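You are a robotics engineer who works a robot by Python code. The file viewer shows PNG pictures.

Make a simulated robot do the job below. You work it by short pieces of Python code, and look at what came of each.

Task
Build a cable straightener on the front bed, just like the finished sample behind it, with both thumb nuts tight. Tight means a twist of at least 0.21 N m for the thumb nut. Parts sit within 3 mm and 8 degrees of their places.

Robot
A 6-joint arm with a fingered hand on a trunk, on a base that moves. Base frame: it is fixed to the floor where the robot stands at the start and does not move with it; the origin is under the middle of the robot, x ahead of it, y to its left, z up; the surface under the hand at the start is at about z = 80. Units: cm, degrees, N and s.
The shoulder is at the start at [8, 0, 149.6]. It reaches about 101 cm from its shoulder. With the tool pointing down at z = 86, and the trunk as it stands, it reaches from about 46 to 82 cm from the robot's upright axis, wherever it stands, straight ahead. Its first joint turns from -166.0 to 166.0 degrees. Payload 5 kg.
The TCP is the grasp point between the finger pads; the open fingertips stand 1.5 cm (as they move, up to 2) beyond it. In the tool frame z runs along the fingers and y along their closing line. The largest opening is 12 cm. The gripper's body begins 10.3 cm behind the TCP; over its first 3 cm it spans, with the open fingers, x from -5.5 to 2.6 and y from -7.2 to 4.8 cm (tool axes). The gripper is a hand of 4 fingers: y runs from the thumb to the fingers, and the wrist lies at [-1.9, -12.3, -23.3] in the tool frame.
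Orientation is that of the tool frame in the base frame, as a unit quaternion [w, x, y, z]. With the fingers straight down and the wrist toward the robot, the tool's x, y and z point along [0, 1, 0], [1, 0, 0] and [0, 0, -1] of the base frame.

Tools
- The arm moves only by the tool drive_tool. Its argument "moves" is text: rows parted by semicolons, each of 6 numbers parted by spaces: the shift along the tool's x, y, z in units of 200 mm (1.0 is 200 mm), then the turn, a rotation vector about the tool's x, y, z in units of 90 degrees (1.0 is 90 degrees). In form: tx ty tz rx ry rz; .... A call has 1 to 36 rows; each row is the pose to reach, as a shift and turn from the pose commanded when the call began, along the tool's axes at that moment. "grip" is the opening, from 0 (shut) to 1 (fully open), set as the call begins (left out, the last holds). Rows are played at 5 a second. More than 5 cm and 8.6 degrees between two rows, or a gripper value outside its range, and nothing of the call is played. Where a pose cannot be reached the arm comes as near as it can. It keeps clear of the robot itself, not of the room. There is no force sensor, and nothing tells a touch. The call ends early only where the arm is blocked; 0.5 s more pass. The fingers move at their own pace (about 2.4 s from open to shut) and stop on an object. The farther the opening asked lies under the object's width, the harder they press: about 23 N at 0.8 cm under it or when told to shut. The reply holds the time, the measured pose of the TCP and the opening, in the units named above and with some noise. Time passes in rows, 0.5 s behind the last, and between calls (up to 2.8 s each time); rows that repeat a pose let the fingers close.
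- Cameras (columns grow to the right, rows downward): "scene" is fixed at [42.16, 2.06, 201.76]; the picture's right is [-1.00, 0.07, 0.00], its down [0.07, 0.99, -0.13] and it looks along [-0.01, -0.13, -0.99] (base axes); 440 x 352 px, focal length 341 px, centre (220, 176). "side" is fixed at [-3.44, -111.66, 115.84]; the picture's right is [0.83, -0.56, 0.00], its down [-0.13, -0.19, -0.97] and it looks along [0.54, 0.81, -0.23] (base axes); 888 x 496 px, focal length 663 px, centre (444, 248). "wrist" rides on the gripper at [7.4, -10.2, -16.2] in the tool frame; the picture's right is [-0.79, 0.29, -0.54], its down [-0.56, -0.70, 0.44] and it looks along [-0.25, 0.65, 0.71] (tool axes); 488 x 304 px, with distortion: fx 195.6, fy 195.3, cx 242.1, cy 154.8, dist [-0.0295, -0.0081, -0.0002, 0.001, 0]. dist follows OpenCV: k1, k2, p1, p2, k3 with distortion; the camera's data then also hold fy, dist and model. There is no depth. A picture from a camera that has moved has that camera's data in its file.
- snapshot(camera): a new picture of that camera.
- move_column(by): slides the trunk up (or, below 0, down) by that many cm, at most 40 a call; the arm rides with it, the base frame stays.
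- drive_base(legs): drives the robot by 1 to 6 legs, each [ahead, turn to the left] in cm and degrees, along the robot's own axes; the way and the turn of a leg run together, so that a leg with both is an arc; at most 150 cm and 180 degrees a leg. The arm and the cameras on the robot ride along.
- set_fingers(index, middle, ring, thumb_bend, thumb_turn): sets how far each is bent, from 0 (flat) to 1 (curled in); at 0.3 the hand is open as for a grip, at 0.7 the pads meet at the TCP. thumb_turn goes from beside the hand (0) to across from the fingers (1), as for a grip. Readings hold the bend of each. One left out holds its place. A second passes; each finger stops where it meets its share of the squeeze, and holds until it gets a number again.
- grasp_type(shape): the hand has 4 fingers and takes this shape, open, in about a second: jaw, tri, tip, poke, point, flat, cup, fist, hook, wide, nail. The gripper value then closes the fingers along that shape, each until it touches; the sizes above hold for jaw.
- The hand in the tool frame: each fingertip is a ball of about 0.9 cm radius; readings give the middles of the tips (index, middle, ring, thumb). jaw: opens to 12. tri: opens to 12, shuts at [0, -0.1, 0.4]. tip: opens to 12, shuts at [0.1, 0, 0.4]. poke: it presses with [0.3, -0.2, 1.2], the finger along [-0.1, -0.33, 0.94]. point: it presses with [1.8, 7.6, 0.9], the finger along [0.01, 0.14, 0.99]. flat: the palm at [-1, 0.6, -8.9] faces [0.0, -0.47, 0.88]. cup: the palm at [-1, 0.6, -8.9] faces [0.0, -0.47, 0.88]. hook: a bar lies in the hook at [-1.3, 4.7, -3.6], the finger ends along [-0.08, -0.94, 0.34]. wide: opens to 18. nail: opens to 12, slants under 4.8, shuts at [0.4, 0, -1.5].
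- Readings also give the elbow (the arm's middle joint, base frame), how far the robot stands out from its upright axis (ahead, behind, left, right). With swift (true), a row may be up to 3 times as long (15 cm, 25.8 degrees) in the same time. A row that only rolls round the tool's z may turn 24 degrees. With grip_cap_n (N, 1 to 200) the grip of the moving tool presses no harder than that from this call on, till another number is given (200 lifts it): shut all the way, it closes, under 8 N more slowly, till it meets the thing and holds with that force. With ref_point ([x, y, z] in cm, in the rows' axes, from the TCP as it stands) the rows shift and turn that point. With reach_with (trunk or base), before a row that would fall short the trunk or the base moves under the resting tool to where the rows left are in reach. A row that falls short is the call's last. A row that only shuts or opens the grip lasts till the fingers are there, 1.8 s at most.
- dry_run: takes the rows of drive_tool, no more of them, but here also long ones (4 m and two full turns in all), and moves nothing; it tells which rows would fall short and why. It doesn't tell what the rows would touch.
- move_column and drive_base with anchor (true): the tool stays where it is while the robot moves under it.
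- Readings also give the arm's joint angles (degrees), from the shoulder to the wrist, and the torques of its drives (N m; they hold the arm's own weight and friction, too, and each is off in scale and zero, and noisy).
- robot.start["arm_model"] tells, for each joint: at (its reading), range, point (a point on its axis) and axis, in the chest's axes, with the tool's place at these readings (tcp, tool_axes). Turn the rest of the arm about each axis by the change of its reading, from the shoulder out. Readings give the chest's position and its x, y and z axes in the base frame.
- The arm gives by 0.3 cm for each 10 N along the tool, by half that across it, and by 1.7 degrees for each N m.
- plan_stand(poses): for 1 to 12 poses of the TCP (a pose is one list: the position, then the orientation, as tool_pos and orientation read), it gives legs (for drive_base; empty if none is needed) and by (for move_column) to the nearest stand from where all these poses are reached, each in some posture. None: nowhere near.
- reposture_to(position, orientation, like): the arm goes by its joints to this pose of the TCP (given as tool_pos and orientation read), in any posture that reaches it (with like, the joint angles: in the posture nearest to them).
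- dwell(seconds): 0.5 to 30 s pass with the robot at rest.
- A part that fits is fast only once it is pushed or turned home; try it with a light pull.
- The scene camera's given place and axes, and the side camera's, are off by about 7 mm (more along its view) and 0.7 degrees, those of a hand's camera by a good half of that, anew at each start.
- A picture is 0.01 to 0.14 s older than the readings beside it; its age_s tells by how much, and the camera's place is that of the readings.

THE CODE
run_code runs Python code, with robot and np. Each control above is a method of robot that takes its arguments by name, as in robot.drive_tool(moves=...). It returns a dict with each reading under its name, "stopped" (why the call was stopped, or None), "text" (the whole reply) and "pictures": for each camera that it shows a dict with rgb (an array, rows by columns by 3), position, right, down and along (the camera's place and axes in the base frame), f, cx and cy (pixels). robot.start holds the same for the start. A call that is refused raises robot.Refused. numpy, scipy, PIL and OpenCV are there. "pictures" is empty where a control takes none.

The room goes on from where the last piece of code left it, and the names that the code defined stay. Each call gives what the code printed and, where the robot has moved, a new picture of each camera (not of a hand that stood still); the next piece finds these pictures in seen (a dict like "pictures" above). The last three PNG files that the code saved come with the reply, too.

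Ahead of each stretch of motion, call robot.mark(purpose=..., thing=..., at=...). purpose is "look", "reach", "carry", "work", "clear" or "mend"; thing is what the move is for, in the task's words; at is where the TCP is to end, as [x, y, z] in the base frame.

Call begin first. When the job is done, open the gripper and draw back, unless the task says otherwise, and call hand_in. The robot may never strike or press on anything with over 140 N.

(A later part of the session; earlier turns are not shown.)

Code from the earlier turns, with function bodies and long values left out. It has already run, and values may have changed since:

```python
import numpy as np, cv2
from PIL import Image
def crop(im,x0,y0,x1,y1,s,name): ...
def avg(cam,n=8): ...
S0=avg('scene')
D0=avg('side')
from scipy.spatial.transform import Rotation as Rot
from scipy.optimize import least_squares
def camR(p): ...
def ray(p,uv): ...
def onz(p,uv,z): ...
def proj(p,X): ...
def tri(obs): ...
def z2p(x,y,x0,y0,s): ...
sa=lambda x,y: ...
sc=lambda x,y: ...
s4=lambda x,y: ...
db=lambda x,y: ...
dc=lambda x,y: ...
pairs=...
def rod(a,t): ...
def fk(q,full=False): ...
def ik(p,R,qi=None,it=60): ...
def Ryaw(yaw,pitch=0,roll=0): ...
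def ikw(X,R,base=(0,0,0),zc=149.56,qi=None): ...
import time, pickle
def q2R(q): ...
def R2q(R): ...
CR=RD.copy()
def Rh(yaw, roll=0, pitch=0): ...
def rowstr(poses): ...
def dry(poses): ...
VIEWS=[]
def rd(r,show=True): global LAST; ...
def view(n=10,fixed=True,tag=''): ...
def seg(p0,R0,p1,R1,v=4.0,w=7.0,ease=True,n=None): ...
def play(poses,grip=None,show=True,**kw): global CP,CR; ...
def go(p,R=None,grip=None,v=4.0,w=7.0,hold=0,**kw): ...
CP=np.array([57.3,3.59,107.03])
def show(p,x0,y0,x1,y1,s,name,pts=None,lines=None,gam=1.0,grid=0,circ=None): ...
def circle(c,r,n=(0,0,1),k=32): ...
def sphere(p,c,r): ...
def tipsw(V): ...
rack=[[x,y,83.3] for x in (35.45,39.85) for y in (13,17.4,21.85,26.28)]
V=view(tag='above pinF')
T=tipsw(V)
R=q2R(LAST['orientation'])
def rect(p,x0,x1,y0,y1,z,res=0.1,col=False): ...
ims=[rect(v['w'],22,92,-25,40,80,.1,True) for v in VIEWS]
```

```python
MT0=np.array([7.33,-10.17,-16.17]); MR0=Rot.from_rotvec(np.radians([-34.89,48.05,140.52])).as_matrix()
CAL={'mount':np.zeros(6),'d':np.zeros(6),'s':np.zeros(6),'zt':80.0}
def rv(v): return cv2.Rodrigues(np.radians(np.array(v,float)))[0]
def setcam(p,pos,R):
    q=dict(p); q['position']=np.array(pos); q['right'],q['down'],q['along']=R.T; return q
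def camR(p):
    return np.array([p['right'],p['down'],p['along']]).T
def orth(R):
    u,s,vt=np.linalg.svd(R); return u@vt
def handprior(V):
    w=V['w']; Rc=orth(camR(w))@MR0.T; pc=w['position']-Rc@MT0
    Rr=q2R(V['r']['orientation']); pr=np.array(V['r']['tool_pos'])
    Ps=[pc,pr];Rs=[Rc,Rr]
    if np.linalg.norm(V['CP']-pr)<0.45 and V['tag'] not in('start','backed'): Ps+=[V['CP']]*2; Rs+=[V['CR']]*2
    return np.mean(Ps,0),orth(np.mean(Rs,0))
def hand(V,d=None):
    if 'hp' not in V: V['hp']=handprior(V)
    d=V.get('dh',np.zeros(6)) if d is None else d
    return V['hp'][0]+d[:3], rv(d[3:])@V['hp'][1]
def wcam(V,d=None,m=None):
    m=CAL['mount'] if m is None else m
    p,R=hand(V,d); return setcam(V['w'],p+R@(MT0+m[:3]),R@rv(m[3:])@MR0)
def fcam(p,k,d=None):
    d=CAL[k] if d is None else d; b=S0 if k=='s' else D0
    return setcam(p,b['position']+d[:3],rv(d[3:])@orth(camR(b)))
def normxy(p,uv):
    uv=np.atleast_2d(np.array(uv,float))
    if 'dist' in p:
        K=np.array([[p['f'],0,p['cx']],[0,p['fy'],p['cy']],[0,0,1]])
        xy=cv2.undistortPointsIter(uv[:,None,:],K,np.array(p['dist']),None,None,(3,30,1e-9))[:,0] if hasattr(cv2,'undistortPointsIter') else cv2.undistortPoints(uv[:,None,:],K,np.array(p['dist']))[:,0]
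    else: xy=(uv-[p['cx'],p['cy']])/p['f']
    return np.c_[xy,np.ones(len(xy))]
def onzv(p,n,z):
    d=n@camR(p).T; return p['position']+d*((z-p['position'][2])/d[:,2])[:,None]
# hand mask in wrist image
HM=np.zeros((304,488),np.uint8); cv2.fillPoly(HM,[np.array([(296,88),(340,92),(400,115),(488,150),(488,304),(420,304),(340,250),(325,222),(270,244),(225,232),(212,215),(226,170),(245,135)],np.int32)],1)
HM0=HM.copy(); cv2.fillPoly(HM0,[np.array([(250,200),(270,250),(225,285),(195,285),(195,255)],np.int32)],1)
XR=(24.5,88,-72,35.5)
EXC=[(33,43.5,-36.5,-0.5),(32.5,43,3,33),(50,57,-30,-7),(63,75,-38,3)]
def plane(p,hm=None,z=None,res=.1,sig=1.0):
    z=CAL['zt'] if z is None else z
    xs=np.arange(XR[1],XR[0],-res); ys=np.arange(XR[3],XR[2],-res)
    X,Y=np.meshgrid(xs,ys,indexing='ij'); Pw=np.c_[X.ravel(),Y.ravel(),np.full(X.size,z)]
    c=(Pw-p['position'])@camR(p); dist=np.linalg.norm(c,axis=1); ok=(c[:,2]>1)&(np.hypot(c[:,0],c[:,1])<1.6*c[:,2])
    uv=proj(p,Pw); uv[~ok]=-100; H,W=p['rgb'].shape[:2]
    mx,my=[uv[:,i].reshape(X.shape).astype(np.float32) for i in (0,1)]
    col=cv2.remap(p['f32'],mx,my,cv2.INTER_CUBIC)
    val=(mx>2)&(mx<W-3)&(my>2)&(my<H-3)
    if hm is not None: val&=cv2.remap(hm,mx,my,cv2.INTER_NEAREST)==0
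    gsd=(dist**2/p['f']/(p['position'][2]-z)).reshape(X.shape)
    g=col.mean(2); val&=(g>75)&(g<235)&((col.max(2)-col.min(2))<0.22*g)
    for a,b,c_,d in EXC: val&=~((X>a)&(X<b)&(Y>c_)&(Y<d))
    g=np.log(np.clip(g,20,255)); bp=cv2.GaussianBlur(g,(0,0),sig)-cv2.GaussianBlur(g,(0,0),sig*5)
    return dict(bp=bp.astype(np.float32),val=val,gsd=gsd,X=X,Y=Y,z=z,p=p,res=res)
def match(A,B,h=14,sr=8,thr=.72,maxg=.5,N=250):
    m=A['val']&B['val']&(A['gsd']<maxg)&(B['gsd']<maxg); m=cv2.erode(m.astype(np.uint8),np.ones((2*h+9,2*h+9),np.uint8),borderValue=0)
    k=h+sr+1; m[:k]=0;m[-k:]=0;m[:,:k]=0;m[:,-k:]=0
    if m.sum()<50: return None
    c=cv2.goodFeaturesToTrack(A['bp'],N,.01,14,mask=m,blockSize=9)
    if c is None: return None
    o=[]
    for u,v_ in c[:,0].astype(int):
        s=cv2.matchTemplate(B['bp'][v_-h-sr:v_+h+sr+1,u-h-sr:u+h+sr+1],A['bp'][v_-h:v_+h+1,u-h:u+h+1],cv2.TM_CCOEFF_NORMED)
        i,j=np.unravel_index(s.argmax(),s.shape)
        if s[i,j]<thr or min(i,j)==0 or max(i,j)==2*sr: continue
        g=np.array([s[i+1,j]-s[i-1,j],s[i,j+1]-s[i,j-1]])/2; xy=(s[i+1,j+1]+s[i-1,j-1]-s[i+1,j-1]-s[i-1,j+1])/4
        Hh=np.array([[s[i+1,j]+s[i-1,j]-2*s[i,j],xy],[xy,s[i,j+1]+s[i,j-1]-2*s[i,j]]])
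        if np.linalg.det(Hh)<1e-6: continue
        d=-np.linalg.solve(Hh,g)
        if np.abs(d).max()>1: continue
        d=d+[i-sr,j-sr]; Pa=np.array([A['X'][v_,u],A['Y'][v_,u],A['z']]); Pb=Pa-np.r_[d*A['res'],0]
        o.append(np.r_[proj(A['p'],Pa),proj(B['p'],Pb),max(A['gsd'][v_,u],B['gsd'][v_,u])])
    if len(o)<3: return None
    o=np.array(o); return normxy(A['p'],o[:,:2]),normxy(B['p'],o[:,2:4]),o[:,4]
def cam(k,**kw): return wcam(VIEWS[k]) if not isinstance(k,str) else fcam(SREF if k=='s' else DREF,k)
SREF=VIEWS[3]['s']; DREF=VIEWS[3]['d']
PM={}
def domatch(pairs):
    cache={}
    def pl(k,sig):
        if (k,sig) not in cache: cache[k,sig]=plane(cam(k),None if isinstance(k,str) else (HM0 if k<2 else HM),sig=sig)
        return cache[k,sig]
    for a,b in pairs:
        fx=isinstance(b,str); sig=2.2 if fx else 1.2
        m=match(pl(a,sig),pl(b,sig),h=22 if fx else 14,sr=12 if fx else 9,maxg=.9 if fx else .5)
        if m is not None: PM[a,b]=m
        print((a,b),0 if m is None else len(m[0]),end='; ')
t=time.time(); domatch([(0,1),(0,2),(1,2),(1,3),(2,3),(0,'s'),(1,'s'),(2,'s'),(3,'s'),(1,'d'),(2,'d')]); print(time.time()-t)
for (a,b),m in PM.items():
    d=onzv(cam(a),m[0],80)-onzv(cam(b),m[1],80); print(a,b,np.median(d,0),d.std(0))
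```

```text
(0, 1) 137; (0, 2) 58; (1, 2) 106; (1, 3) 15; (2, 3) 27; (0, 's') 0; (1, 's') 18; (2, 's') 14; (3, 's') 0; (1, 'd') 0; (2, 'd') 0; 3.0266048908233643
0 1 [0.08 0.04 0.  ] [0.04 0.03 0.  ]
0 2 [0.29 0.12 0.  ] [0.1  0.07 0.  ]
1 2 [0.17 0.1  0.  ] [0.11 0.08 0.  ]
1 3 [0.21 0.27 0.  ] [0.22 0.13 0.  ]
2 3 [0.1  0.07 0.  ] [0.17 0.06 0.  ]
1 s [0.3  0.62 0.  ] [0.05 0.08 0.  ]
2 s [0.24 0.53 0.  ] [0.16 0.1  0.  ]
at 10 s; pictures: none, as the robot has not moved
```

```python
w3=lambda x,y:z2p(x,y,130,150,7); w2=lambda x,y:z2p(x,y,30,150,5); d14=lambda x,y:z2p(x,y,215,240,14); s7=lambda x,y:z2p(x,y,120,105,7)
w0=lambda x,y:z2p(x,y,150,200,7); w3x=lambda x,y:z2p(x,y,0,0,3)
OBS={
'rkPP':{3:w3(467,131),2:w2(355,159),'s':sc(611,888)},
'rkMP':{3:w3(178,622),2:w2(48,485),'d':d14(130,287),'s':sc(831,872)},
'rkMM':{'d':d14(590,628),'s':s7(887,883)},
'rkPM':{'d':d14(1200,541),'s':s7(727,891)},
'bolt':{3:w3(262,295),2:w2(160,280),'s':sc(723,911)},
'pG':{3:w3(455,570),2:w2(254,455),'d':d14(287,170),'s':sc(776,826)},
'pF':{3:w3(578,307),2:w2(403,271),'d':d14(580,144),'s':sc(659,833)},
'pE':{3:w3(614,706),2:w2(444,554),'d':d14(383,240),'s':sc(767,700)},
'pD':{2:w2(560,371),'d':d14(678,200),'s':sc(651,705)},
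'pC':{3:w3(736,811),2:w2(600,631),'d':d14(476,297),'s':sc(759,583)},
'pB':{3:w3(803,577),2:w2(693,456),'d':d14(778,259),'s':sc(643,590)},
'pA':{3:w3(832,894),2:w2(737,695),'d':d14(576,370),'s':sc(750,460)},
'eyeG':{3:w3(897,739),2:w2(869,578)},'eyeB':{3:w3(848,943),2:w2(808,735)},
'sp1':{3:w3(1137,765),2:w2(1219,595),'d':z2p(738,612,300,240,12),'s':s7(607,563)},
'white':{0:w0(1035,421),'s':sa(167,288),'d':dc(915,404)},
'or1':{0:w0(1165,388),'s':sa(73,141),'d':dc(1153,436)},
'tcorner':{0:(87.3,88.5),1:w3x(384,192),2:w3x(632,82),'s':s4(38,1238)},
}
for k in ['h1','h2','h3','h4','h5','h6','h7','slotB','slotG','nut1','nut2','bk1','or2','or3']: OBS[k]={'s':pairs[k][0],'d':pairs[k][1]}
OBS['nut1'][2]=w3x(953,835); OBS['or2'][1]=w3x(1062,842); OBS['bk1'][1]=w3x(1017,768)
PTS={}
TIPO=[]  # (view, finger, pixel of the ball's middle)
TIPO=[(3,0,w3(779,208)),(2,0,w2(1058,145))]
def BA(views=None,verbose=True,fixcal=False):
    views=list(range(len(VIEWS))) if views is None else views
    names=[k for k in OBS if len(OBS[k])>=2]
    for k in names:
        if k not in PTS: PTS[k]=tri([(cam(c),uv) for c,uv in OBS[k].items()])[0]
    x0=np.r_[CAL['mount'],CAL['d'],CAL['s'],CAL['zt'],np.concatenate([VIEWS[i].get('dh',np.zeros(6)) for i in views]),np.concatenate([PTS[k] for k in names])]
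    nv=len(views); o=19+6*nv
    byc={}
    for j,k in enumerate(names):
        for c,uv in OBS[k].items(): byc.setdefault(c,[]).append((j,uv))
    byc={c:(np.array([a for a,b in L]),np.array([b for a,b in L])) for c,L in byc.items()}
    def res(x,det=False):
        C={'d':fcam(DREF,'d',x[6:12]),'s':fcam(SREF,'s',x[12:18])}
        for n,i in enumerate(views): C[i]=wcam(VIEWS[i],x[19+6*n:25+6*n],x[:6])
        X=x[o:].reshape(-1,3); R=[x[:6]/([.35]*3+[.35]*3),x[6:12]/.7,x[12:18]/.7,(x[19:o].reshape(-1,6)/([.06]*3+[.1]*3)).ravel()]; D={}
        for c,(j,uv) in byc.items():
            if c in C: e=np.atleast_2d(proj(C[c],X[j]))-uv; R.append(e.ravel()/.4); D[c]=e
        for (a,b),m in PM.items():
            if a in C and b in C:
                e=(onzv(C[a],m[0],x[18])-onzv(C[b],m[1],x[18]))[:,:2]/m[2][:,None]; R.append(e.ravel()/.25); D[a,b]=e
        for i,f,uv in TIPO:
            if i in C:
                n=views.index(i); p,Rr=hand(VIEWS[i],x[19+6*n:25+6*n]); e=proj(C[i],p+Rr@VIEWS[i]['r']['fingertips'][f])-uv; R.append(e/1.0); D['tip',i]=e[None]
        return D if det else np.concatenate(R)
    s=least_squares(res,x0,loss='soft_l1',f_scale=1.5,max_nfev=30); x=s.x
    CAL.update(mount=x[:6],d=x[6:12],s=x[12:18],zt=x[18])
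    for n,i in enumerate(views): VIEWS[i]['dh']=x[19+6*n:25+6*n]
    for j,k in enumerate(names): PTS[k]=x[o+3*j:o+3*j+3]
    if verbose:
        sd=np.sqrt(np.diag(np.linalg.inv(s.jac.T@s.jac)))
        print(CAL); print('sd',sd[:19]); print({k:round(float(np.sqrt((e**2).mean())),2) for k,e in res(x,True).items()})
        for i in views: print(i,VIEWS[i]['dh'],hand(VIEWS[i])[0]-VIEWS[i]['CP'])
BA(); domatch([(0,1),(0,2),(1,2),(1,3),(2,3),(0,'s'),(1,'s'),(2,'s'),(3,'s'),(1,'d'),(2,'d')]); BA()
for k,v in PTS.items(): print(k,v)
```

```text
{'mount': array([-0.17, -0.23,  0.03, -0.02, -0.47, -0.  ]), 'd': array([ 0.53,  0.08, -0.09,  0.08,  0.39,  0.3 ]), 's': array([ 0.05,  0.39,  0.2 , -0.17, -0.04,  0.02]), 'zt': np.float64(80.04311437105362)}
sd [0.12 0.16 0.19 0.1  0.1  0.14 0.46 0.4  0.5  0.15 0.29 0.16 0.54 0.48 0.37 0.22 0.26 0.14 0.14]
{3: 0.23, 2: 0.18, 's': 0.16, 'd': 0.12, 0: 0.13, 1: 0.14, (0, 1): 0.1, (0, 2): 0.19, (1, 2): 0.21, (1, 3): 0.54, (2, 3): 0.4, (1, 's'): 0.16, (2, 's'): 0.37, ('tip', 3): 0.24, ('tip', 2): 0.08}
0 [-0.07 -0.01 -0.01 -0.04 -0.    0.01] [-0.13  0.03 -0.04]
1 [ 0.05 -0.01 -0.01  0.01 -0.    0.04] [-14.11  -0.01  -0.  ]
2 [ 0.01  0.01  0.02 -0.09 -0.06 -0.03] [ 0.03  0.03 -0.03]
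3 [-0.    0.   -0.    0.09  0.03 -0.03] [ 0.02 -0.    0.07]
(0, 1) 138; (0, 2) 57; (1, 2) 104; (1, 3) 15; (2, 3) 31; (0, 's') 0; (1, 's') 17; (2, 's') 12; (3, 's') 0; (1, 'd') 9; (2, 'd') 0; {'mount': array([-0.16, -0.25, -0.03,  0.  , -0.47,  0.03]), 'd': array([ 0.77,  0.47, -0.08,  0.02,  0.34,  0.39]), 's': array([ 0.15,  0.17,  0.12, -0.05,  0.02,  0.02]), 'zt': np.float64(80.07305654711614)}
sd [0.12 0.16 0.19 0.1  0.09 0.14 0.47 0.35 0.36 0.11 0.17 0.16 0.54 0.45 0.36 0.21 0.26 0.14 0.14]
{3: 0.24, 2: 0.18, 's': 0.16, 'd': 0.12, 0: 0.13, 1: 0.13, (0, 1): 0.09, (0, 2): 0.13, (1, 2): 0.22, (1, 3): 0.53, (2, 3): 0.4, (1, 's'): 0.17, (2, 's'): 0.4, (1, 'd'): 0.87, ('tip', 3): 0.29, ('tip', 2): 0.03}
0 [-0.06 -0.02 -0.01 -0.04  0.01  0.01] [-0.13  0.02 -0.04]
1 [ 0.06 -0.01 -0.02  0.02 -0.01  0.05] [-14.11  -0.01  -0.01]
2 [ 0.01  0.02  0.04 -0.11 -0.05 -0.02] [ 0.03  0.03 -0.01]
3 [-0.01  0.   -0.    0.1   0.02 -0.03] [ 0.01 -0.    0.07]
rkPP [41.68 28.75 81.14]
rkMP [33.27 28.89 81.22]
rkMM [33.24  6.65 81.22]
rkPM [41.54  6.38 81.14]
bolt [37.47 29.96 80.53]
pG [35.27 26.61 83.14]
pF [39.71 26.56 83.06]
pE [35.27 22.03 83.09]
pD [39.69 22.05 83.05]
pC [35.25 17.66 83.17]
pB [39.66 17.62 83.09]
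pA [35.26 13.1  83.09]
eyeG [39.58  9.31 81.89]
eyeB [35.19  9.28 81.86]
sp1 [ 46.27 -10.28  81.99]
white [ 79.56 -30.74  81.49]
or1 [ 83.69 -37.92  81.44]
tcorner [89.46 35.75 79.85]
h1 [ 39.77 -25.66  81.68]
h2 [ 36.8  -23.2   81.68]
h3 [ 39.76 -20.83  81.67]
h4 [ 36.8  -18.4   81.68]
h5 [ 39.8  -16.02  81.69]
h6 [ 36.84 -13.56  81.68]
h7 [ 39.85 -11.18  81.7 ]
slotB [ 38.3  -28.99  81.65]
slotG [38.34 -7.82 81.7 ]
nut1 [ 52.89 -36.9   81.52]
nut2 [ 45.68 -47.61  81.39]
bk1 [ 73.74 -48.45  81.53]
or2 [ 68.96 -56.13  81.49]
or3 [ 61.74 -61.39  81.43]
at 10 s; pictures: none, as the robot has not moved
```

```python
def Rw(ax,a): return Rot.from_euler(ax,a,degrees=True).as_matrix()
RP=Rw('y',-4)@Rh(0,30); GT=np.array([0.08,-0.03,0.43])
print(RP@[0.15,1.2,0.5],RP@[0,-1.3,.36])
r=go(np.array([39.70,26.56,82.6])-RP@GT,RP,v=2.0)
V=view(tag='at pinF')
def tipsV(V):
    p,R=hand(V); return p+np.array(V['r']['fingertips'])@R.T
def cyl(p,a,b,r):
    a=np.array(a,float);b=np.array(b,float); n=np.cross(b-a,a-p['position']); n*=r/np.linalg.norm(n)
    return [circle(a,r,b-a),circle(b,r,b-a),np.array([a+n,b+n]),np.array([a-n,b-n])]
def duo(V,X,lines=lambda p:[],hw=28,hd=18,name='a.png',gam=1.0,size=650):
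    out=[]
    for p,h in ((wcam(V),hw),(fcam(V['d'],'d'),hd)):
        u=np.round(proj(p,X)); s=size//(2*h); c=show(p,u[0]-h,u[1]-h,u[0]+h,u[1]+h,s,None,lines=lines(p),gam=gam,grid=10)
        out.append(cv2.copyMakeBorder(c,0,size-c.shape[0],0,size-c.shape[1],cv2.BORDER_CONSTANT))
    im=np.hstack(out)
    if name: Image.fromarray(im).save(name)
    return im
T=tipsV(V); print(T)
duo(V,[39.7,26.56,82.6],lambda p:[sphere(p,T[0],.8),sphere(p,T[3],.9)]+cyl(p,[39.7,26.56,81.2],[39.7,26.56,83.1],.38))
duo(V,[39.7,26.56,82.6],name='b.png');
```

```text
[ 1.23 -0.12 -0.42] [-1.28 -0.18 -0.4 ]
t 11.5 stop None pos [39.81 26.75 83.07] err [0.11 0.04 0.06] rot err [-0.11 -0.02 -0.27] open 1.72 tips [[0.18, 1.79, 0.53], [-1.15, -0.51, -5.62], [-3.34, -0.77, -6.6], [0.02, -1.94, 0.29]]
[[41.56 26.59 82.61]
 [38.85 28.53 88.42]
 [38.45 27.12 90.35]
 [37.82 26.58 82.64]]
at 11 s; pictures: scene, wrist, side, a.png, b.png
```

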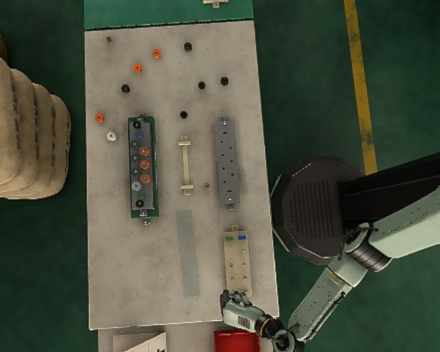

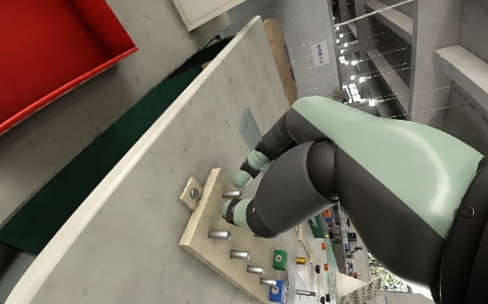

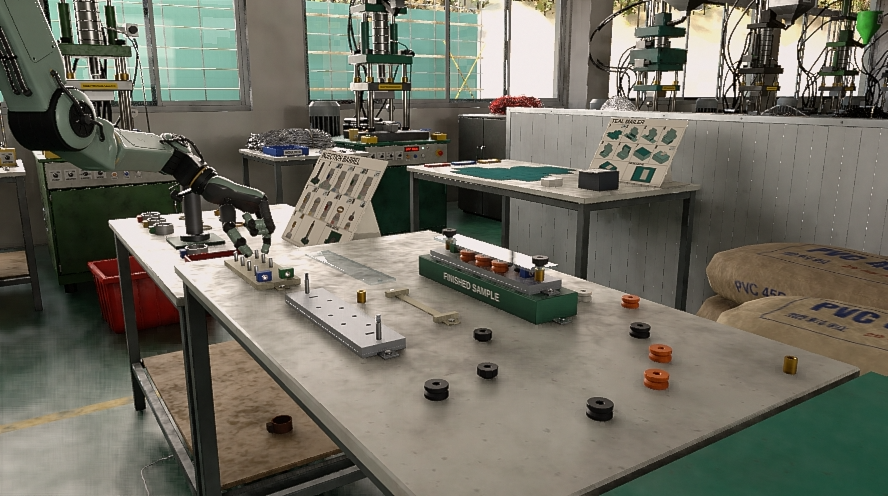

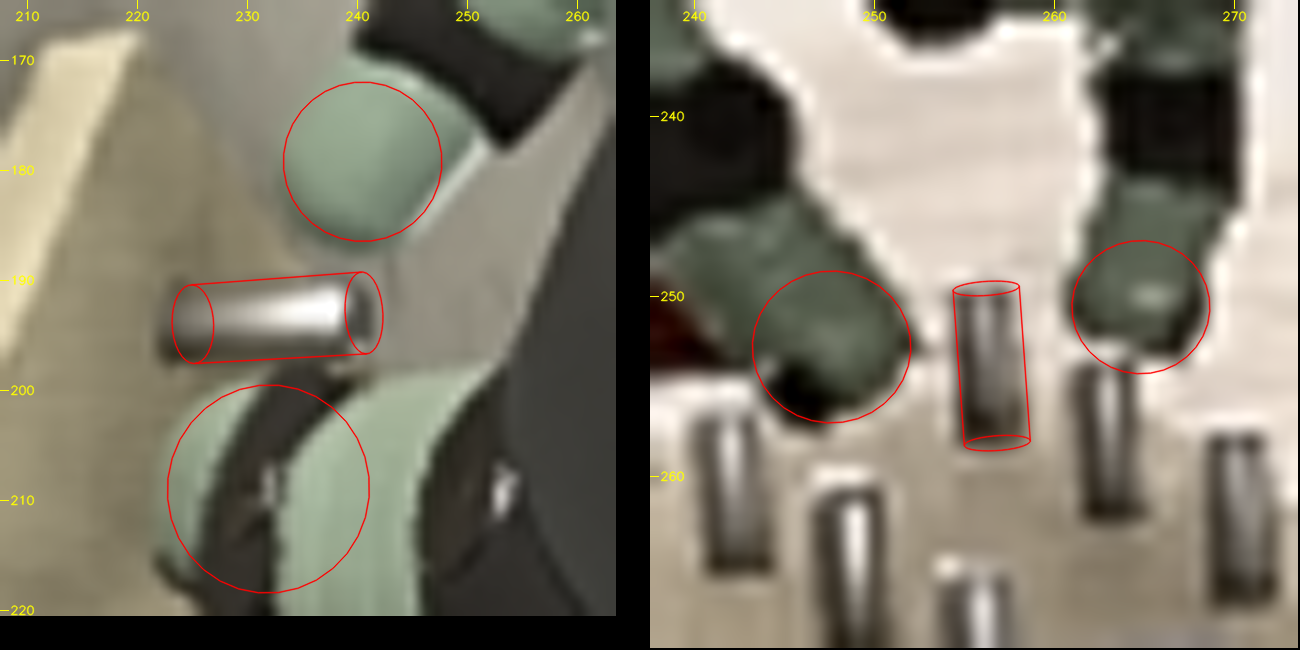

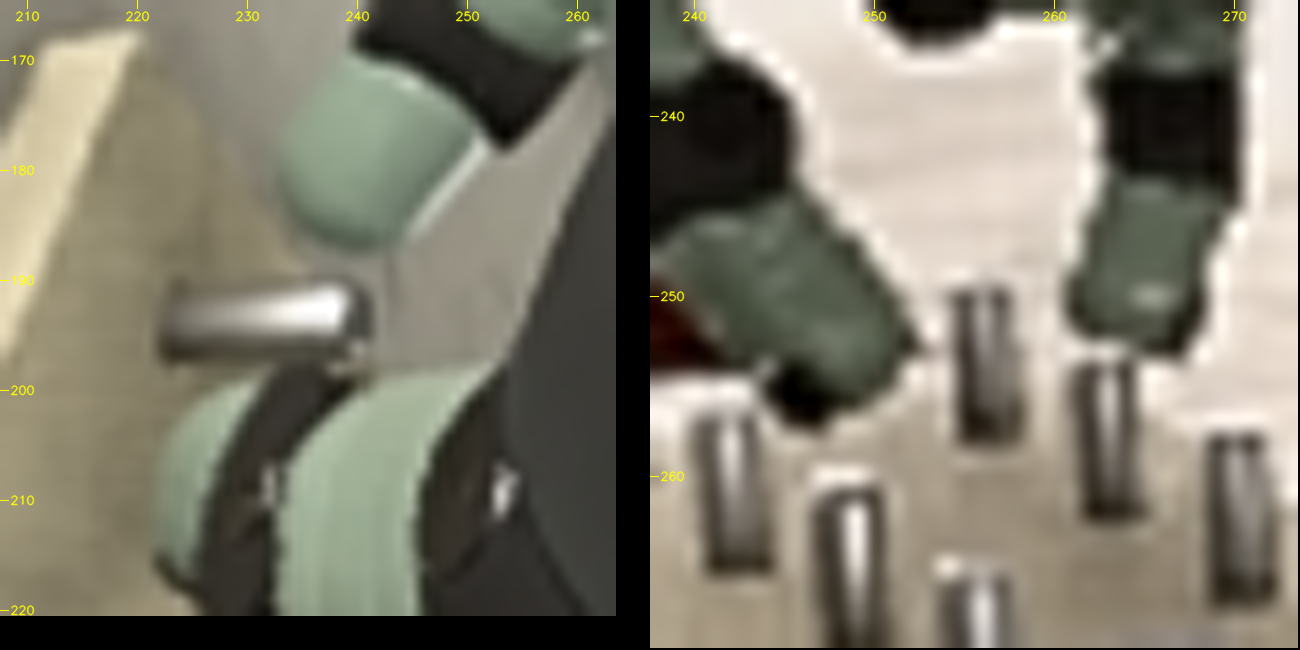

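```python
def grip(g,n=2,**kw): return play([(CP,CR)]*n,g,**kw)
r=grip(0,2,grip_cap_n=12); print(r['text'])
V=view(tag='closed pinF'); T=tipsV(V); print(T[[0,3]])
duo(V,[39.7,26.56,82.6],lambda p:[sphere(p,T[0],.8),sphere(p,T[3],.9)]+cyl(p,[39.7,26.56,81.2],[39.7,26.56,83.1],.35))
duo(V,[39.7,26.56,82.6],name='b.png');
```

```text
t 12.8 stop None pos [39.82 26.74 83.04] err [0.12 0.03 0.03] rot err [ 0.07  0.   -0.19] open 0.52 tips [[0.29, 1.01, 0.4], [-1.1, -0.46, -6.04], [-3.27, -0.78, -7.0], [-0.05, -1.11, 0.28]]
time_s: 12.8
tool_pos: [39.82, 26.74, 83.04]
orientation: [0.206, 0.69, 0.675, -0.159]
opening: 0.52
shape: tip
bend: [0.68, 0.96, 0.98, 0.68, 1.0]
fingertips: [[0.29, 1.01, 0.4], [-1.1, -0.46, -6.04], [-3.27, -0.78, -7.0], [-0.05, -1.11, 0.28]]
joint angles: [-48.9, 17.1, 0.0, 64.9, -50.3, -77.8, 49.1]
joint torques: [0.19, 18.81, 0.31, 8.35, -1.8, 0.2, 0.1]
elbow: [4.16, 11.66, 111.73]
joints allow a turn about the tool's z of: [40.0, -130.0]
trunk travel left (down, up): [-77.5, 6.5]
robot x, y, heading: [-13.91, 0.13, -0.1]
stands out: [58.3, 29.6, 44.2, 33.8]
chest position: [-13.99, 0.06, 149.58]
chest axes: [[1.0, 0.0, -0.0001], [0.0, 1.0, -0.0001], [0.0001, 0.0001, 1.0]]
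[[40.79 26.75 82.6 ]
 [38.65 26.52 82.72]]
at 13 s; pictures: scene, wrist, side, a.png, b.png
```

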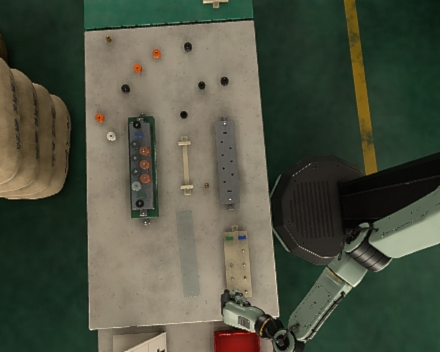

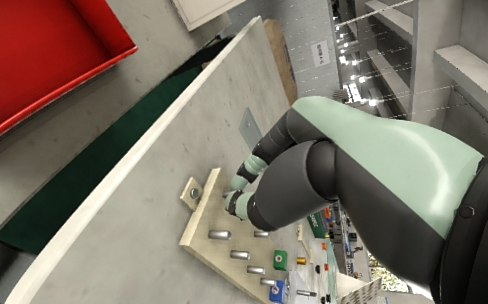

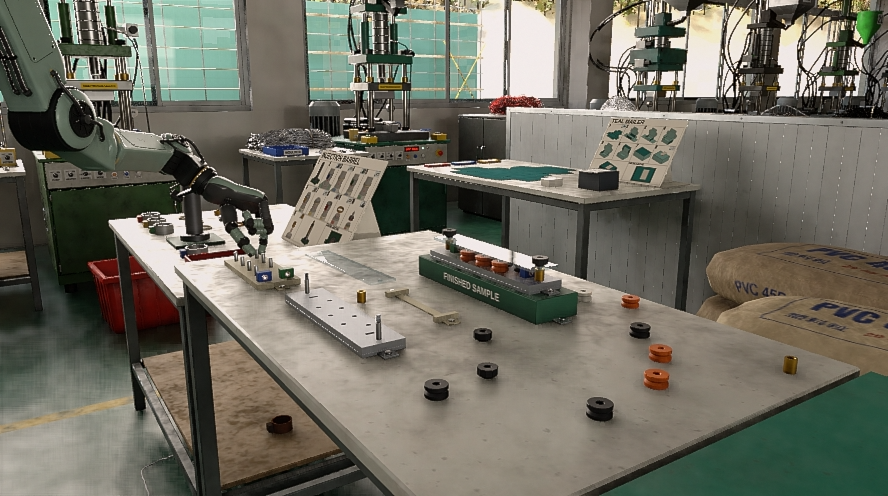

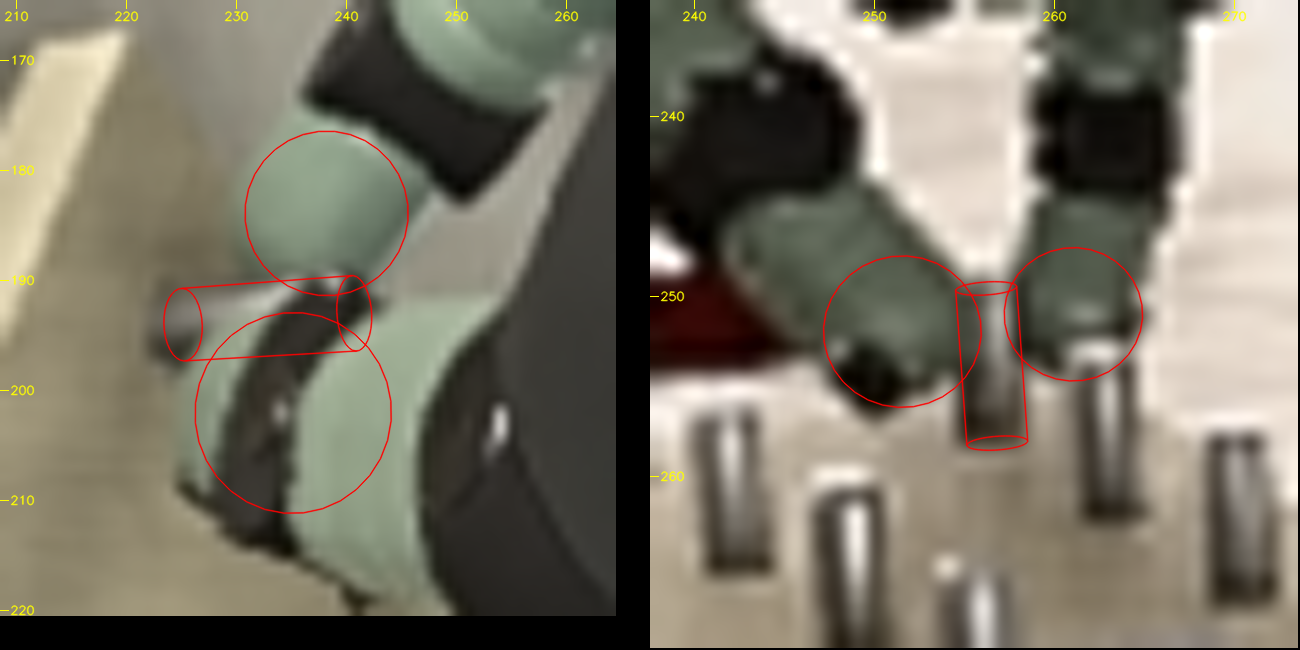

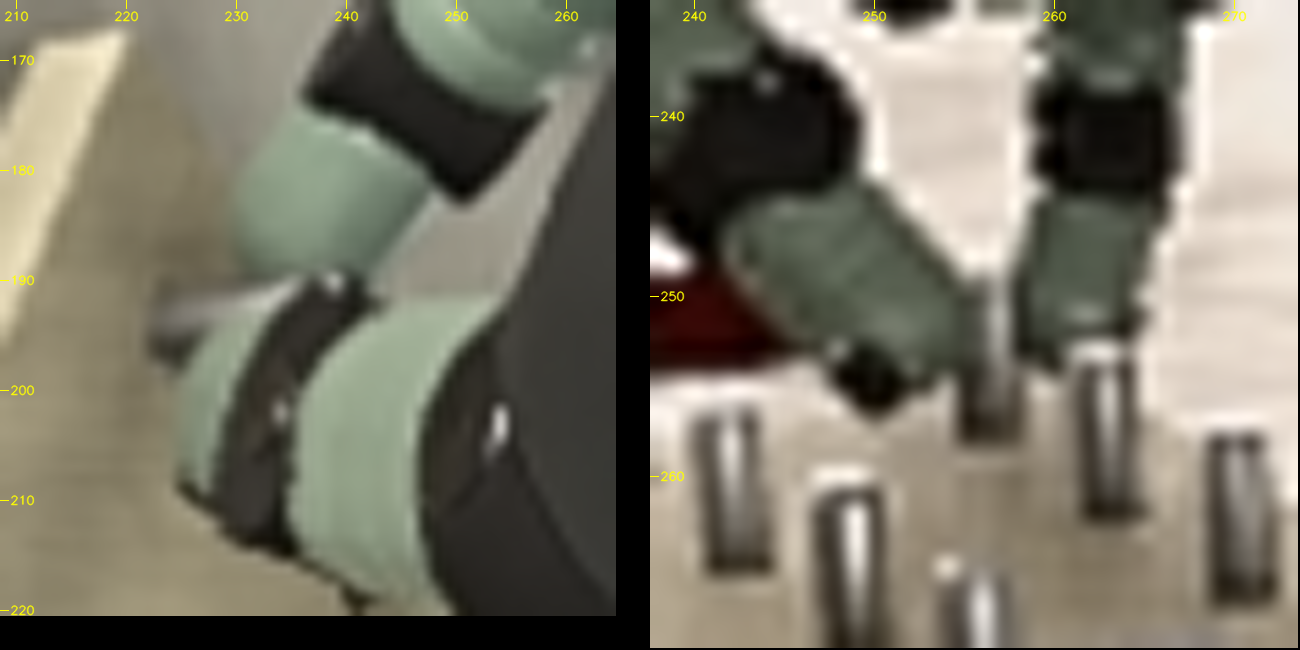

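```python
robot.mark(purpose='carry',thing='axle pin to its hole in the bed',at=[39.8,-25.5,83.4])
P_=CP.copy()
r=play([(P_+[0,0,z],CR) for z in (.25,.7,1.4,2.4,3.4,4.0)])
V=view(tag='lifted pinF'); T=tipsV(V); print(T[[0,3]])
duo(V,[39.7,26.56,85.8],lambda p:[sphere(p,T[0],.8),sphere(p,T[3],.9)]+cyl(p,[39.7,26.56,84.2],[39.7,26.56,87.1],.35))
duo(V,[39.7,26.56,85.8],name='b.png');
show(wcam(V),150,150,330,304,7,'c.png',grid=20);
```

```text
t 14.4 stop None pos [39.68 26.67 87.02] err [-0.02 -0.04  0.01] rot err [-0.02 -0.03 -0.01] open 0.36 tips [[0.29, 1.01, 0.4], [-1.1, -0.26, -7.05], [-3.36, -0.47, -7.68], [-0.05, -1.11, 0.28]]
[[40.73 26.74 86.55]
 [38.6  26.51 86.68]]
at 14 s; pictures: scene, wrist, side, a.png, b.png, c.png
```

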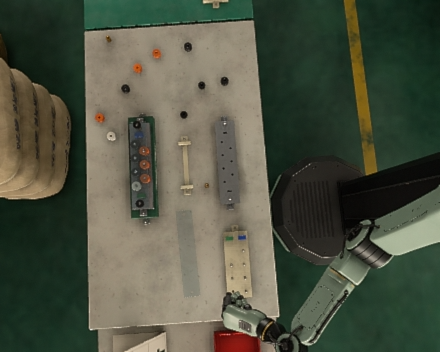

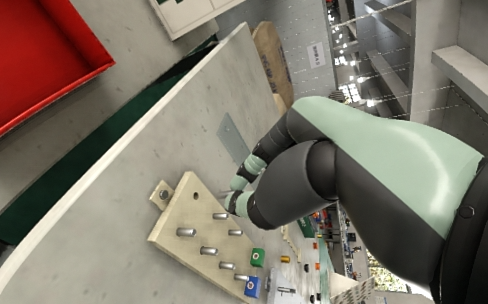

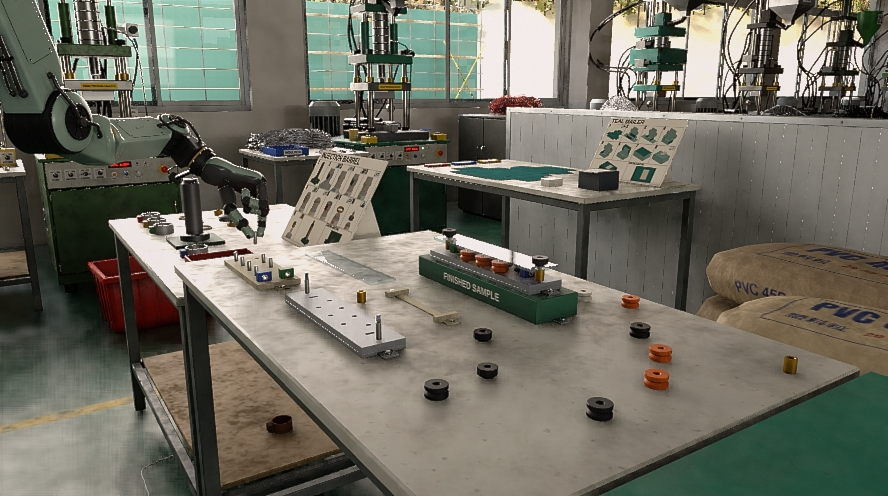

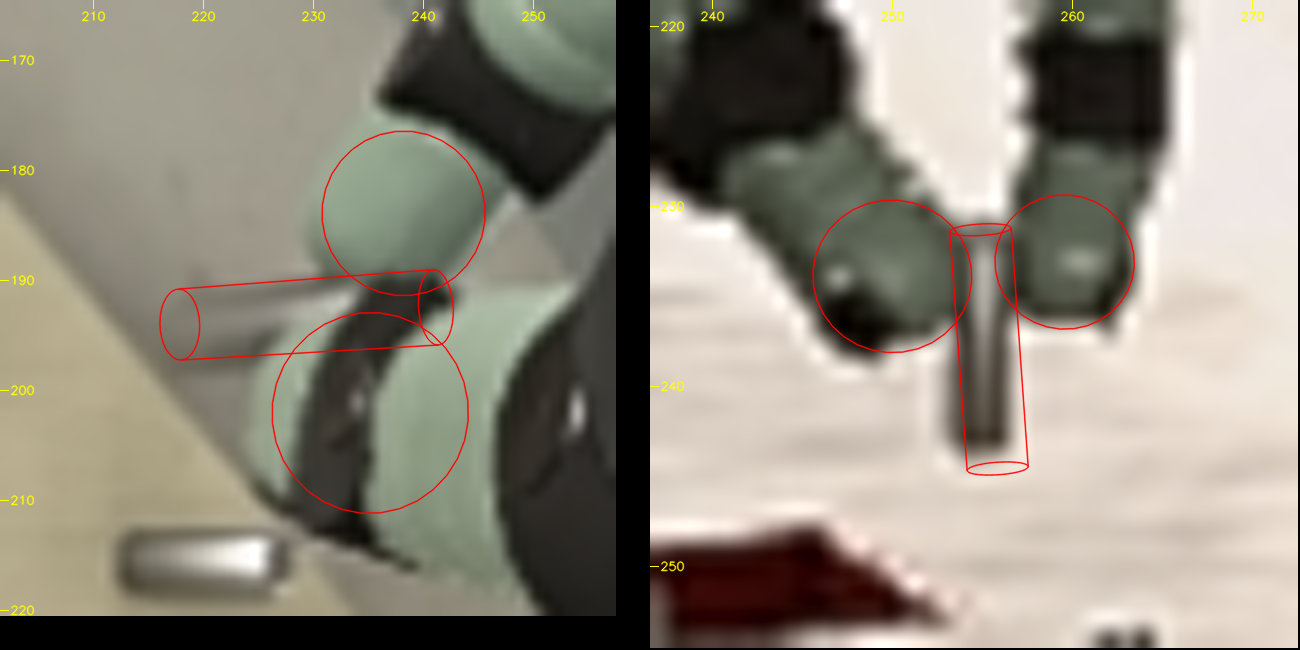

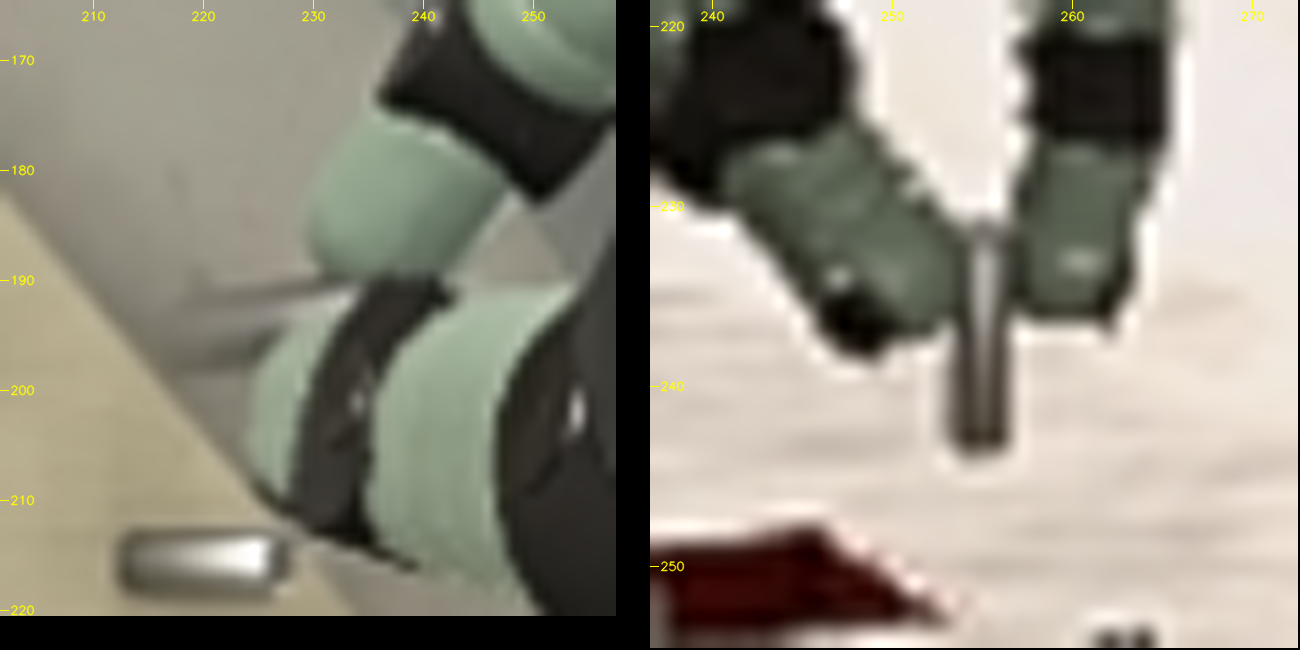

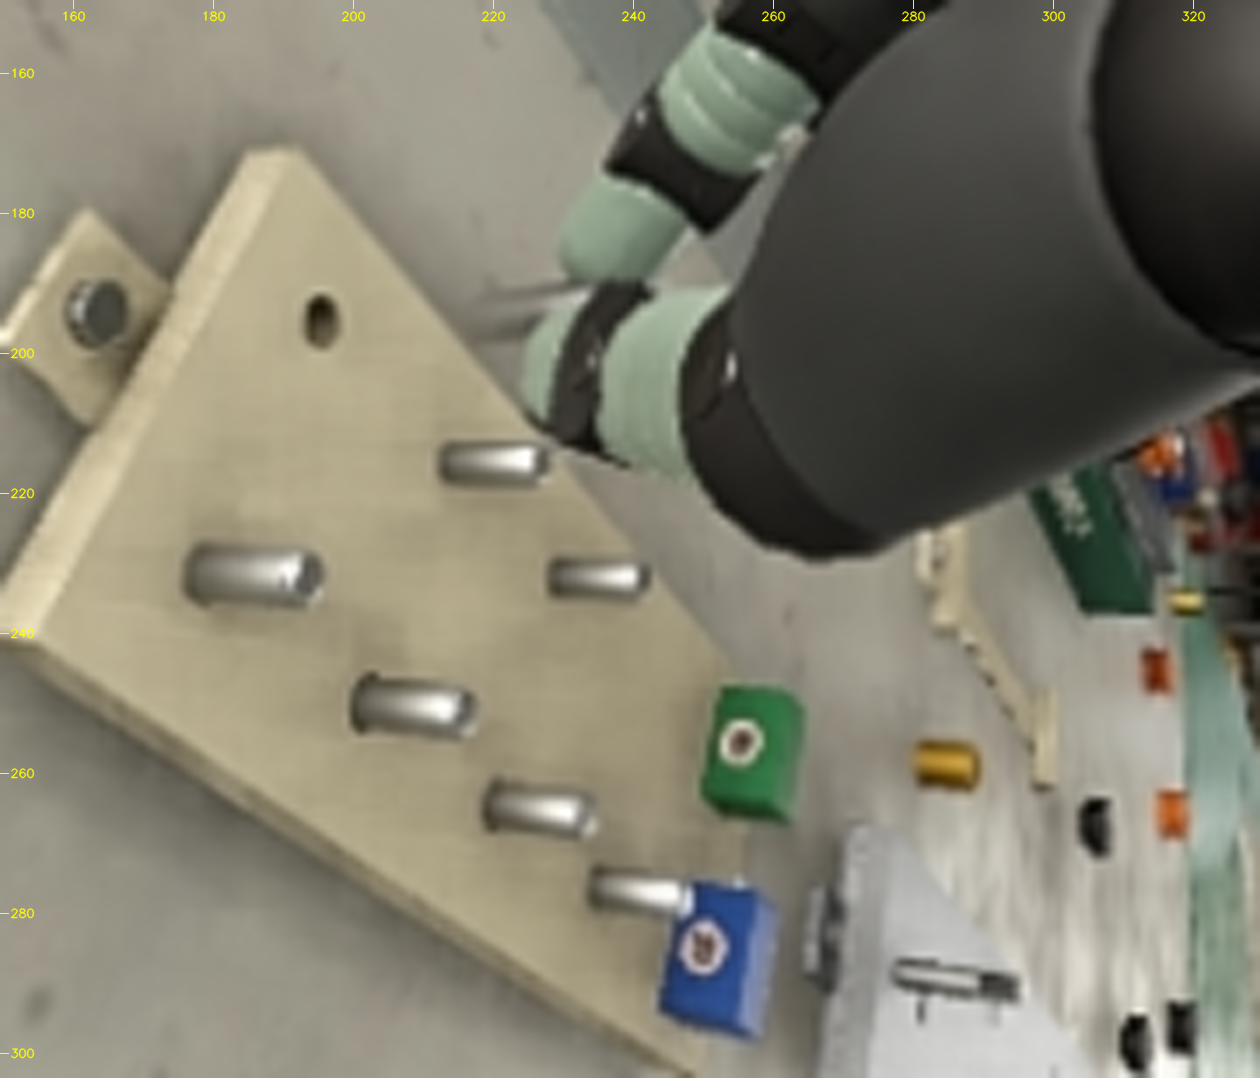

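```python
def strip(p,X,z0,z1,hw=1.0,res=.02,axis=(0,0,1)):
    X=np.array(X,float); a=np.array(axis,float); n=np.cross(X-p['position'],a); n/=np.linalg.norm(n)
    s=np.arange(-hw,hw+1e-9,res); z=np.arange(z1,z0-1e-9,-res)
    Pw=X+(z[:,None,None]-X[2])*a+s[None,:,None]*n
    uv=proj(p,Pw.reshape(-1,3)).reshape(len(z),len(s),2).astype(np.float32)
    return cv2.remap(p['f32'],uv[...,0],uv[...,1],cv2.INTER_CUBIC),s,z,n
def strips(V,X,z0,z1,hw=1.0,r=.33,name='a.png',k=3,stretch=True,marks=()):
    out=[];ns=[]
    for p in (wcam(V),fcam(V['d'],'d')):
        im,s,z,n=strip(p,X,z0,z1,hw,.02/k); ns.append(n)
        if stretch:
            lo,hi=np.percentile(im,[1,99]); im=(im-lo)/(hi-lo)*255
        im=np.ascontiguousarray(np.clip(im,0,255).astype(np.uint8))
        for t in np.arange(-round(hw,1),hw+.01,.1):
            u=int(round((t+hw)/(.02/k))); cv2.line(im,(u,0),(u,12 if abs(t*2-round(t*2))<.01 else 6),(255,255,0),1)
        for t in (-r,r):
            u=int(round((t+hw)/(.02/k))); im[::4,u]=(255,0,0)
        for zz in np.arange(np.ceil(z0*2)/2,z1,.5):
            v=int(round((z1-zz)/(.02/k))); cv2.line(im,(0,v),(10,v),(255,255,0),1); cv2.putText(im,'%.1f'%zz,(12,v+4),0,.4,(255,255,0),1,cv2.LINE_AA)
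        for L in marks:
            d=np.array(L)-p['position']; nn=np.cross(n,[0,0,1]); t=((np.array(X)-p['position'])@nn)/(d@nn); Q=p['position']+d*t[:,None]
            cv2.polylines(im,[np.c_[((Q-X)@n+hw)/(.02/k)*16,(z1-Q[:,2])/(.02/k)*16].astype(np.int32)],False,(0,255,255),1,cv2.LINE_AA,4)
        out.append(im)
    im=np.hstack(out)
    if name: Image.fromarray(im).save(name)
    return im,ns
def pinprof(p,X,z0,z1,hw=.8):
    im,s,z,n=strip(p,X,z0,z1,hw,.01); g=im.mean((0,2)); d=np.gradient(g)
    L=np.argmin(np.where(s<-0.02,d,9)); R_=np.argmax(np.where(s>0.02,d,-9))
    return (s[L]+s[R_])/2,s[R_]-s[L],n
iv=len(VIEWS)-1
OBS['bolt'][iv]=z2p(103,314,150,150,7); OBS['rkPP'][iv]=z2p(295,149,150,150,7); OBS['eyeG'][iv]=z2p(741,741,150,150,7); OBS['eyeB'][iv]=z2p(703,947,150,150,7); OBS['sp1'][iv]=z2p(975,766,150,150,7);OBS['pG'][iv]=z2p(305,577,150,150,7)
domatch([(2,iv),(3,iv),(2,4),(3,4),(4,5)]); BA()
print(onz(wcam(V),z2p(321,321,150,150,7),81.2))
X=[39.7,26.56,85]
im,ns=strips(V,X,83.8,87.4,k=4); print(ns)
for z in (84.6,85,85.4,85.8): print(z,pinprof(fcam(V['d'],'d'),X,z-.15,z+.15)[:2],pinprof(wcam(V),X,z-.15,z+.15)[:2])
```

```text
(2, 6) 27; (3, 6) 29; (2, 4) 18; (3, 4) 16; (4, 5) 18; {'mount': array([-0.22, -0.19,  0.04,  0.02, -0.43, -0.01]), 'd': array([ 0.93,  0.38, -0.18,  0.03,  0.34,  0.43]), 's': array([ 0.16,  0.1 ,  0.02, -0.04, -0.  ,  0.07]), 'zt': np.float64(80.00501240759885)}
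sd [0.11 0.15 0.18 0.1  0.09 0.13 0.47 0.32 0.36 0.11 0.17 0.16 0.55 0.44 0.36 0.2  0.26 0.13 0.12]
{3: 0.25, 2: 0.18, 's': 0.16, 6: 0.19, 'd': 0.14, 0: 0.13, 1: 0.13, (0, 1): 0.09, (0, 2): 0.13, (1, 2): 0.22, (1, 3): 0.53, (2, 3): 0.4, (1, 's'): 0.17, (2, 's'): 0.4, (1, 'd'): 0.86, (2, 6): 0.38, (3, 6): 0.17, (2, 4): 0.08, (3, 4): 0.07, (4, 5): 0.12, ('tip', 3): 0.4, ('tip', 2): 0.09}
0 [-0.06 -0.02 -0.02 -0.05  0.01  0.03] [-0.12  0.02 -0.05]
1 [ 0.06 -0.02 -0.03 -0.01 -0.02  0.06] [-14.11  -0.02  -0.02]
2 [-0.    0.02  0.02 -0.14 -0.08  0.  ] [ 0.02  0.03 -0.03]
3 [-0.01 -0.01 -0.05  0.08 -0.01  0.02] [ 0.01 -0.01  0.02]
4 [ 0.01  0.02  0.01  0.   -0.03 -0.01] [0.05 0.02 0.03]
5 [0.01 0.02 0.01 0.01 0.   0.  ] [0.06 0.02 0.01]
6 [-0.01 -0.01  0.05  0.07  0.07 -0.13] [-0.02 -0.03  0.01]
[39.63 26.63 81.2 ]
[array([-0.79, -0.61,  0.  ]), array([ 0.96, -0.29,  0.  ])]
84.6 (np.float64(-0.12499999999999944), np.float64(0.7100000000000006)) (np.float64(0.11500000000000077), np.float64(0.8100000000000007))
85 (np.float64(-0.0799999999999994), np.float64(0.7400000000000007)) (np.float64(0.08500000000000074), np.float64(0.7900000000000007))
85.4 (np.float64(-0.04999999999999938), np.float64(0.7200000000000006)) (np.float64(-0.01999999999999935), np.float64(0.6000000000000005))
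85.8 (np.float64(0.020000000000000684), np.float64(0.6400000000000006)) (np.float64(-0.10999999999999943), np.float64(0.5200000000000005))
at 14 s; pictures: a.png
```

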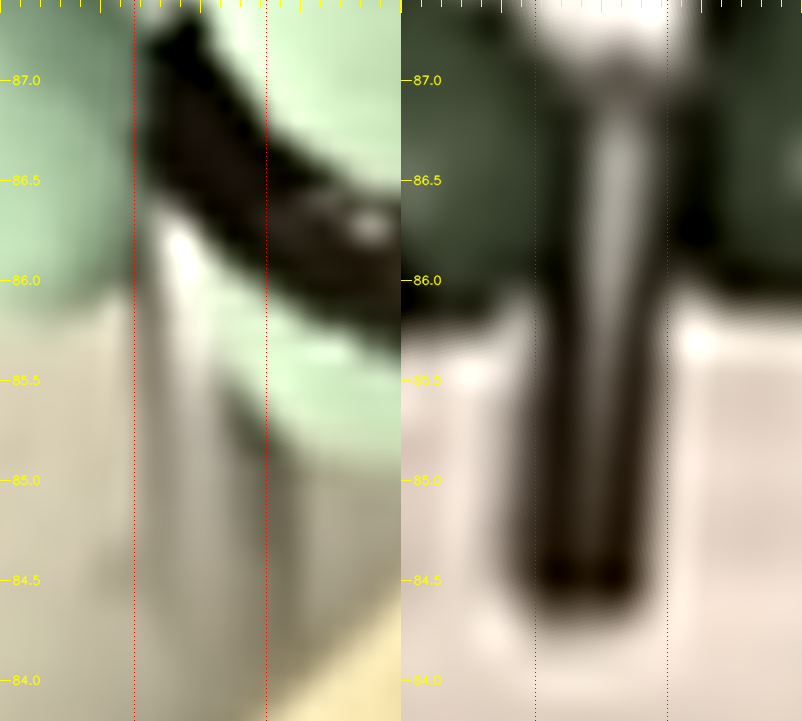

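```python
from scipy.interpolate import PchipInterpolator
def path(ws,v=4.3,w=7.5,acc=1.6,vend=.5,v0=.5,blend=2.0):
    # ws: waypoints (p,R) after the commanded pose; corners are rounded, speed ramps up and down
    W=[(CP,CR)]+[(np.array(p,float),R) for p,R in ws]
    Ps=np.array([p for p,R in W]); Rv=np.array([np.degrees(Rot.from_matrix(CR.T@R).as_rotvec()) for p,R in W])
    Z=np.c_[Ps,Rv*v/w]; d=np.array([max(np.linalg.norm(Z[i+1,:3]-Z[i,:3]),np.linalg.norm(Z[i+1,3:]-Z[i,3:]),1e-4) for i in range(len(Z)-1)])
    pts=[Z[0]]
    for i in range(1,len(Z)-1):
        a=Z[i]+(Z[i-1]-Z[i])*min(blend/d[i-1],.5); b=Z[i]+(Z[i+1]-Z[i])*min(blend/d[i],.5)
        for t in np.linspace(0,1,12): pts.append((1-t)**2*a+2*t*(1-t)*Z[i]+t*t*b)
    pts.append(Z[-1]); pts=np.array(pts); dd=np.diff(pts,axis=0)
    s=np.r_[0,np.cumsum(np.maximum(np.linalg.norm(dd[:,:3],axis=1),np.linalg.norm(dd[:,3:],axis=1))+1e-9)]; L=s[-1]
    g=np.linspace(0,L,400); vel=np.minimum(v,np.minimum(np.sqrt(v0**2+2*acc*g*.5),np.sqrt(vend**2+2*acc*(L-g)*.5)))
    tt=np.r_[0,np.cumsum(np.diff(g)/(.5*(vel[1:]+vel[:-1])))]; n=max(1,int(np.ceil(tt[-1])))
    ss=np.interp(np.linspace(0,tt[-1],n+1)[1:],tt,g); out=[]
    for x in ss:
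        z=np.array([np.interp(x,s,pts[:,k]) for k in range(6)]); out.append((z[:3],CR@rv(z[3:]*w/v)))
    out[-1]=W[-1]
    return out
def align(a,b=(0,0,1)):
    a=np.array(a,float)/np.linalg.norm(a); c=np.cross(a,b); s=np.linalg.norm(c)
    return np.eye(3) if s<1e-9 else Rot.from_rotvec(c/s*np.arctan2(s,a@np.array(b))).as_matrix()
p_,R_=hand(V); ET=R_.T@(np.array([39.56,26.54,84.35])-p_); AT=R_.T@np.array([.083,-.015,1]); print(ET,AT)
R1=align(CR@AT)@CR; print(np.degrees(Rot.from_matrix(R1@Rh(0,30).T).as_rotvec()))
tgt=np.array([39.75,-25.68,82.9])-R1@ET
ps=path([(CP+[0,-1,2.5],CR),([tgt[0],-21,CP[2]+2.5],R1),(tgt,R1)]); print(len(ps),dry(ps))
r=play(ps)
V=view(tag='above h1'); E=CP+CR@ET
H=np.array([PTS['h%d'%i] for i in range(1,8)])
show(wcam(V),120,150,300,304,7,'c.png',grid=20,lines=[circle(h,.4) for h in H]);
duo(V,E-[0,0,.5],name='b.png');
strips(V,E,81,85.5,k=3);
```

```text
[ 1.21 -0.3   2.38] [-0.51  0.15 -0.85]
[-0.78 -8.67  0.03]
17 every row is in reach
fingertips at the last pose, as now bent (base frame): [[40.8, -25.5, 85.2], [38.4, -22.9, 92.1], [38.0, -24.4, 93.7], [38.7, -25.7, 85.2]]
t 18.3 stop None pos [ 39.73 -25.5   85.72] err [0.08 0.   0.15] rot err [ 0.26 -0.14  0.  ] open 0.36 tips [[0.29, 1.01, 0.4], [-1.1, -0.26, -7.05], [-3.36, -0.47, -7.68], [0.07, -1.13, 0.3]]
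at 18 s; pictures: scene, wrist, side, c.png, b.png, a.png
```

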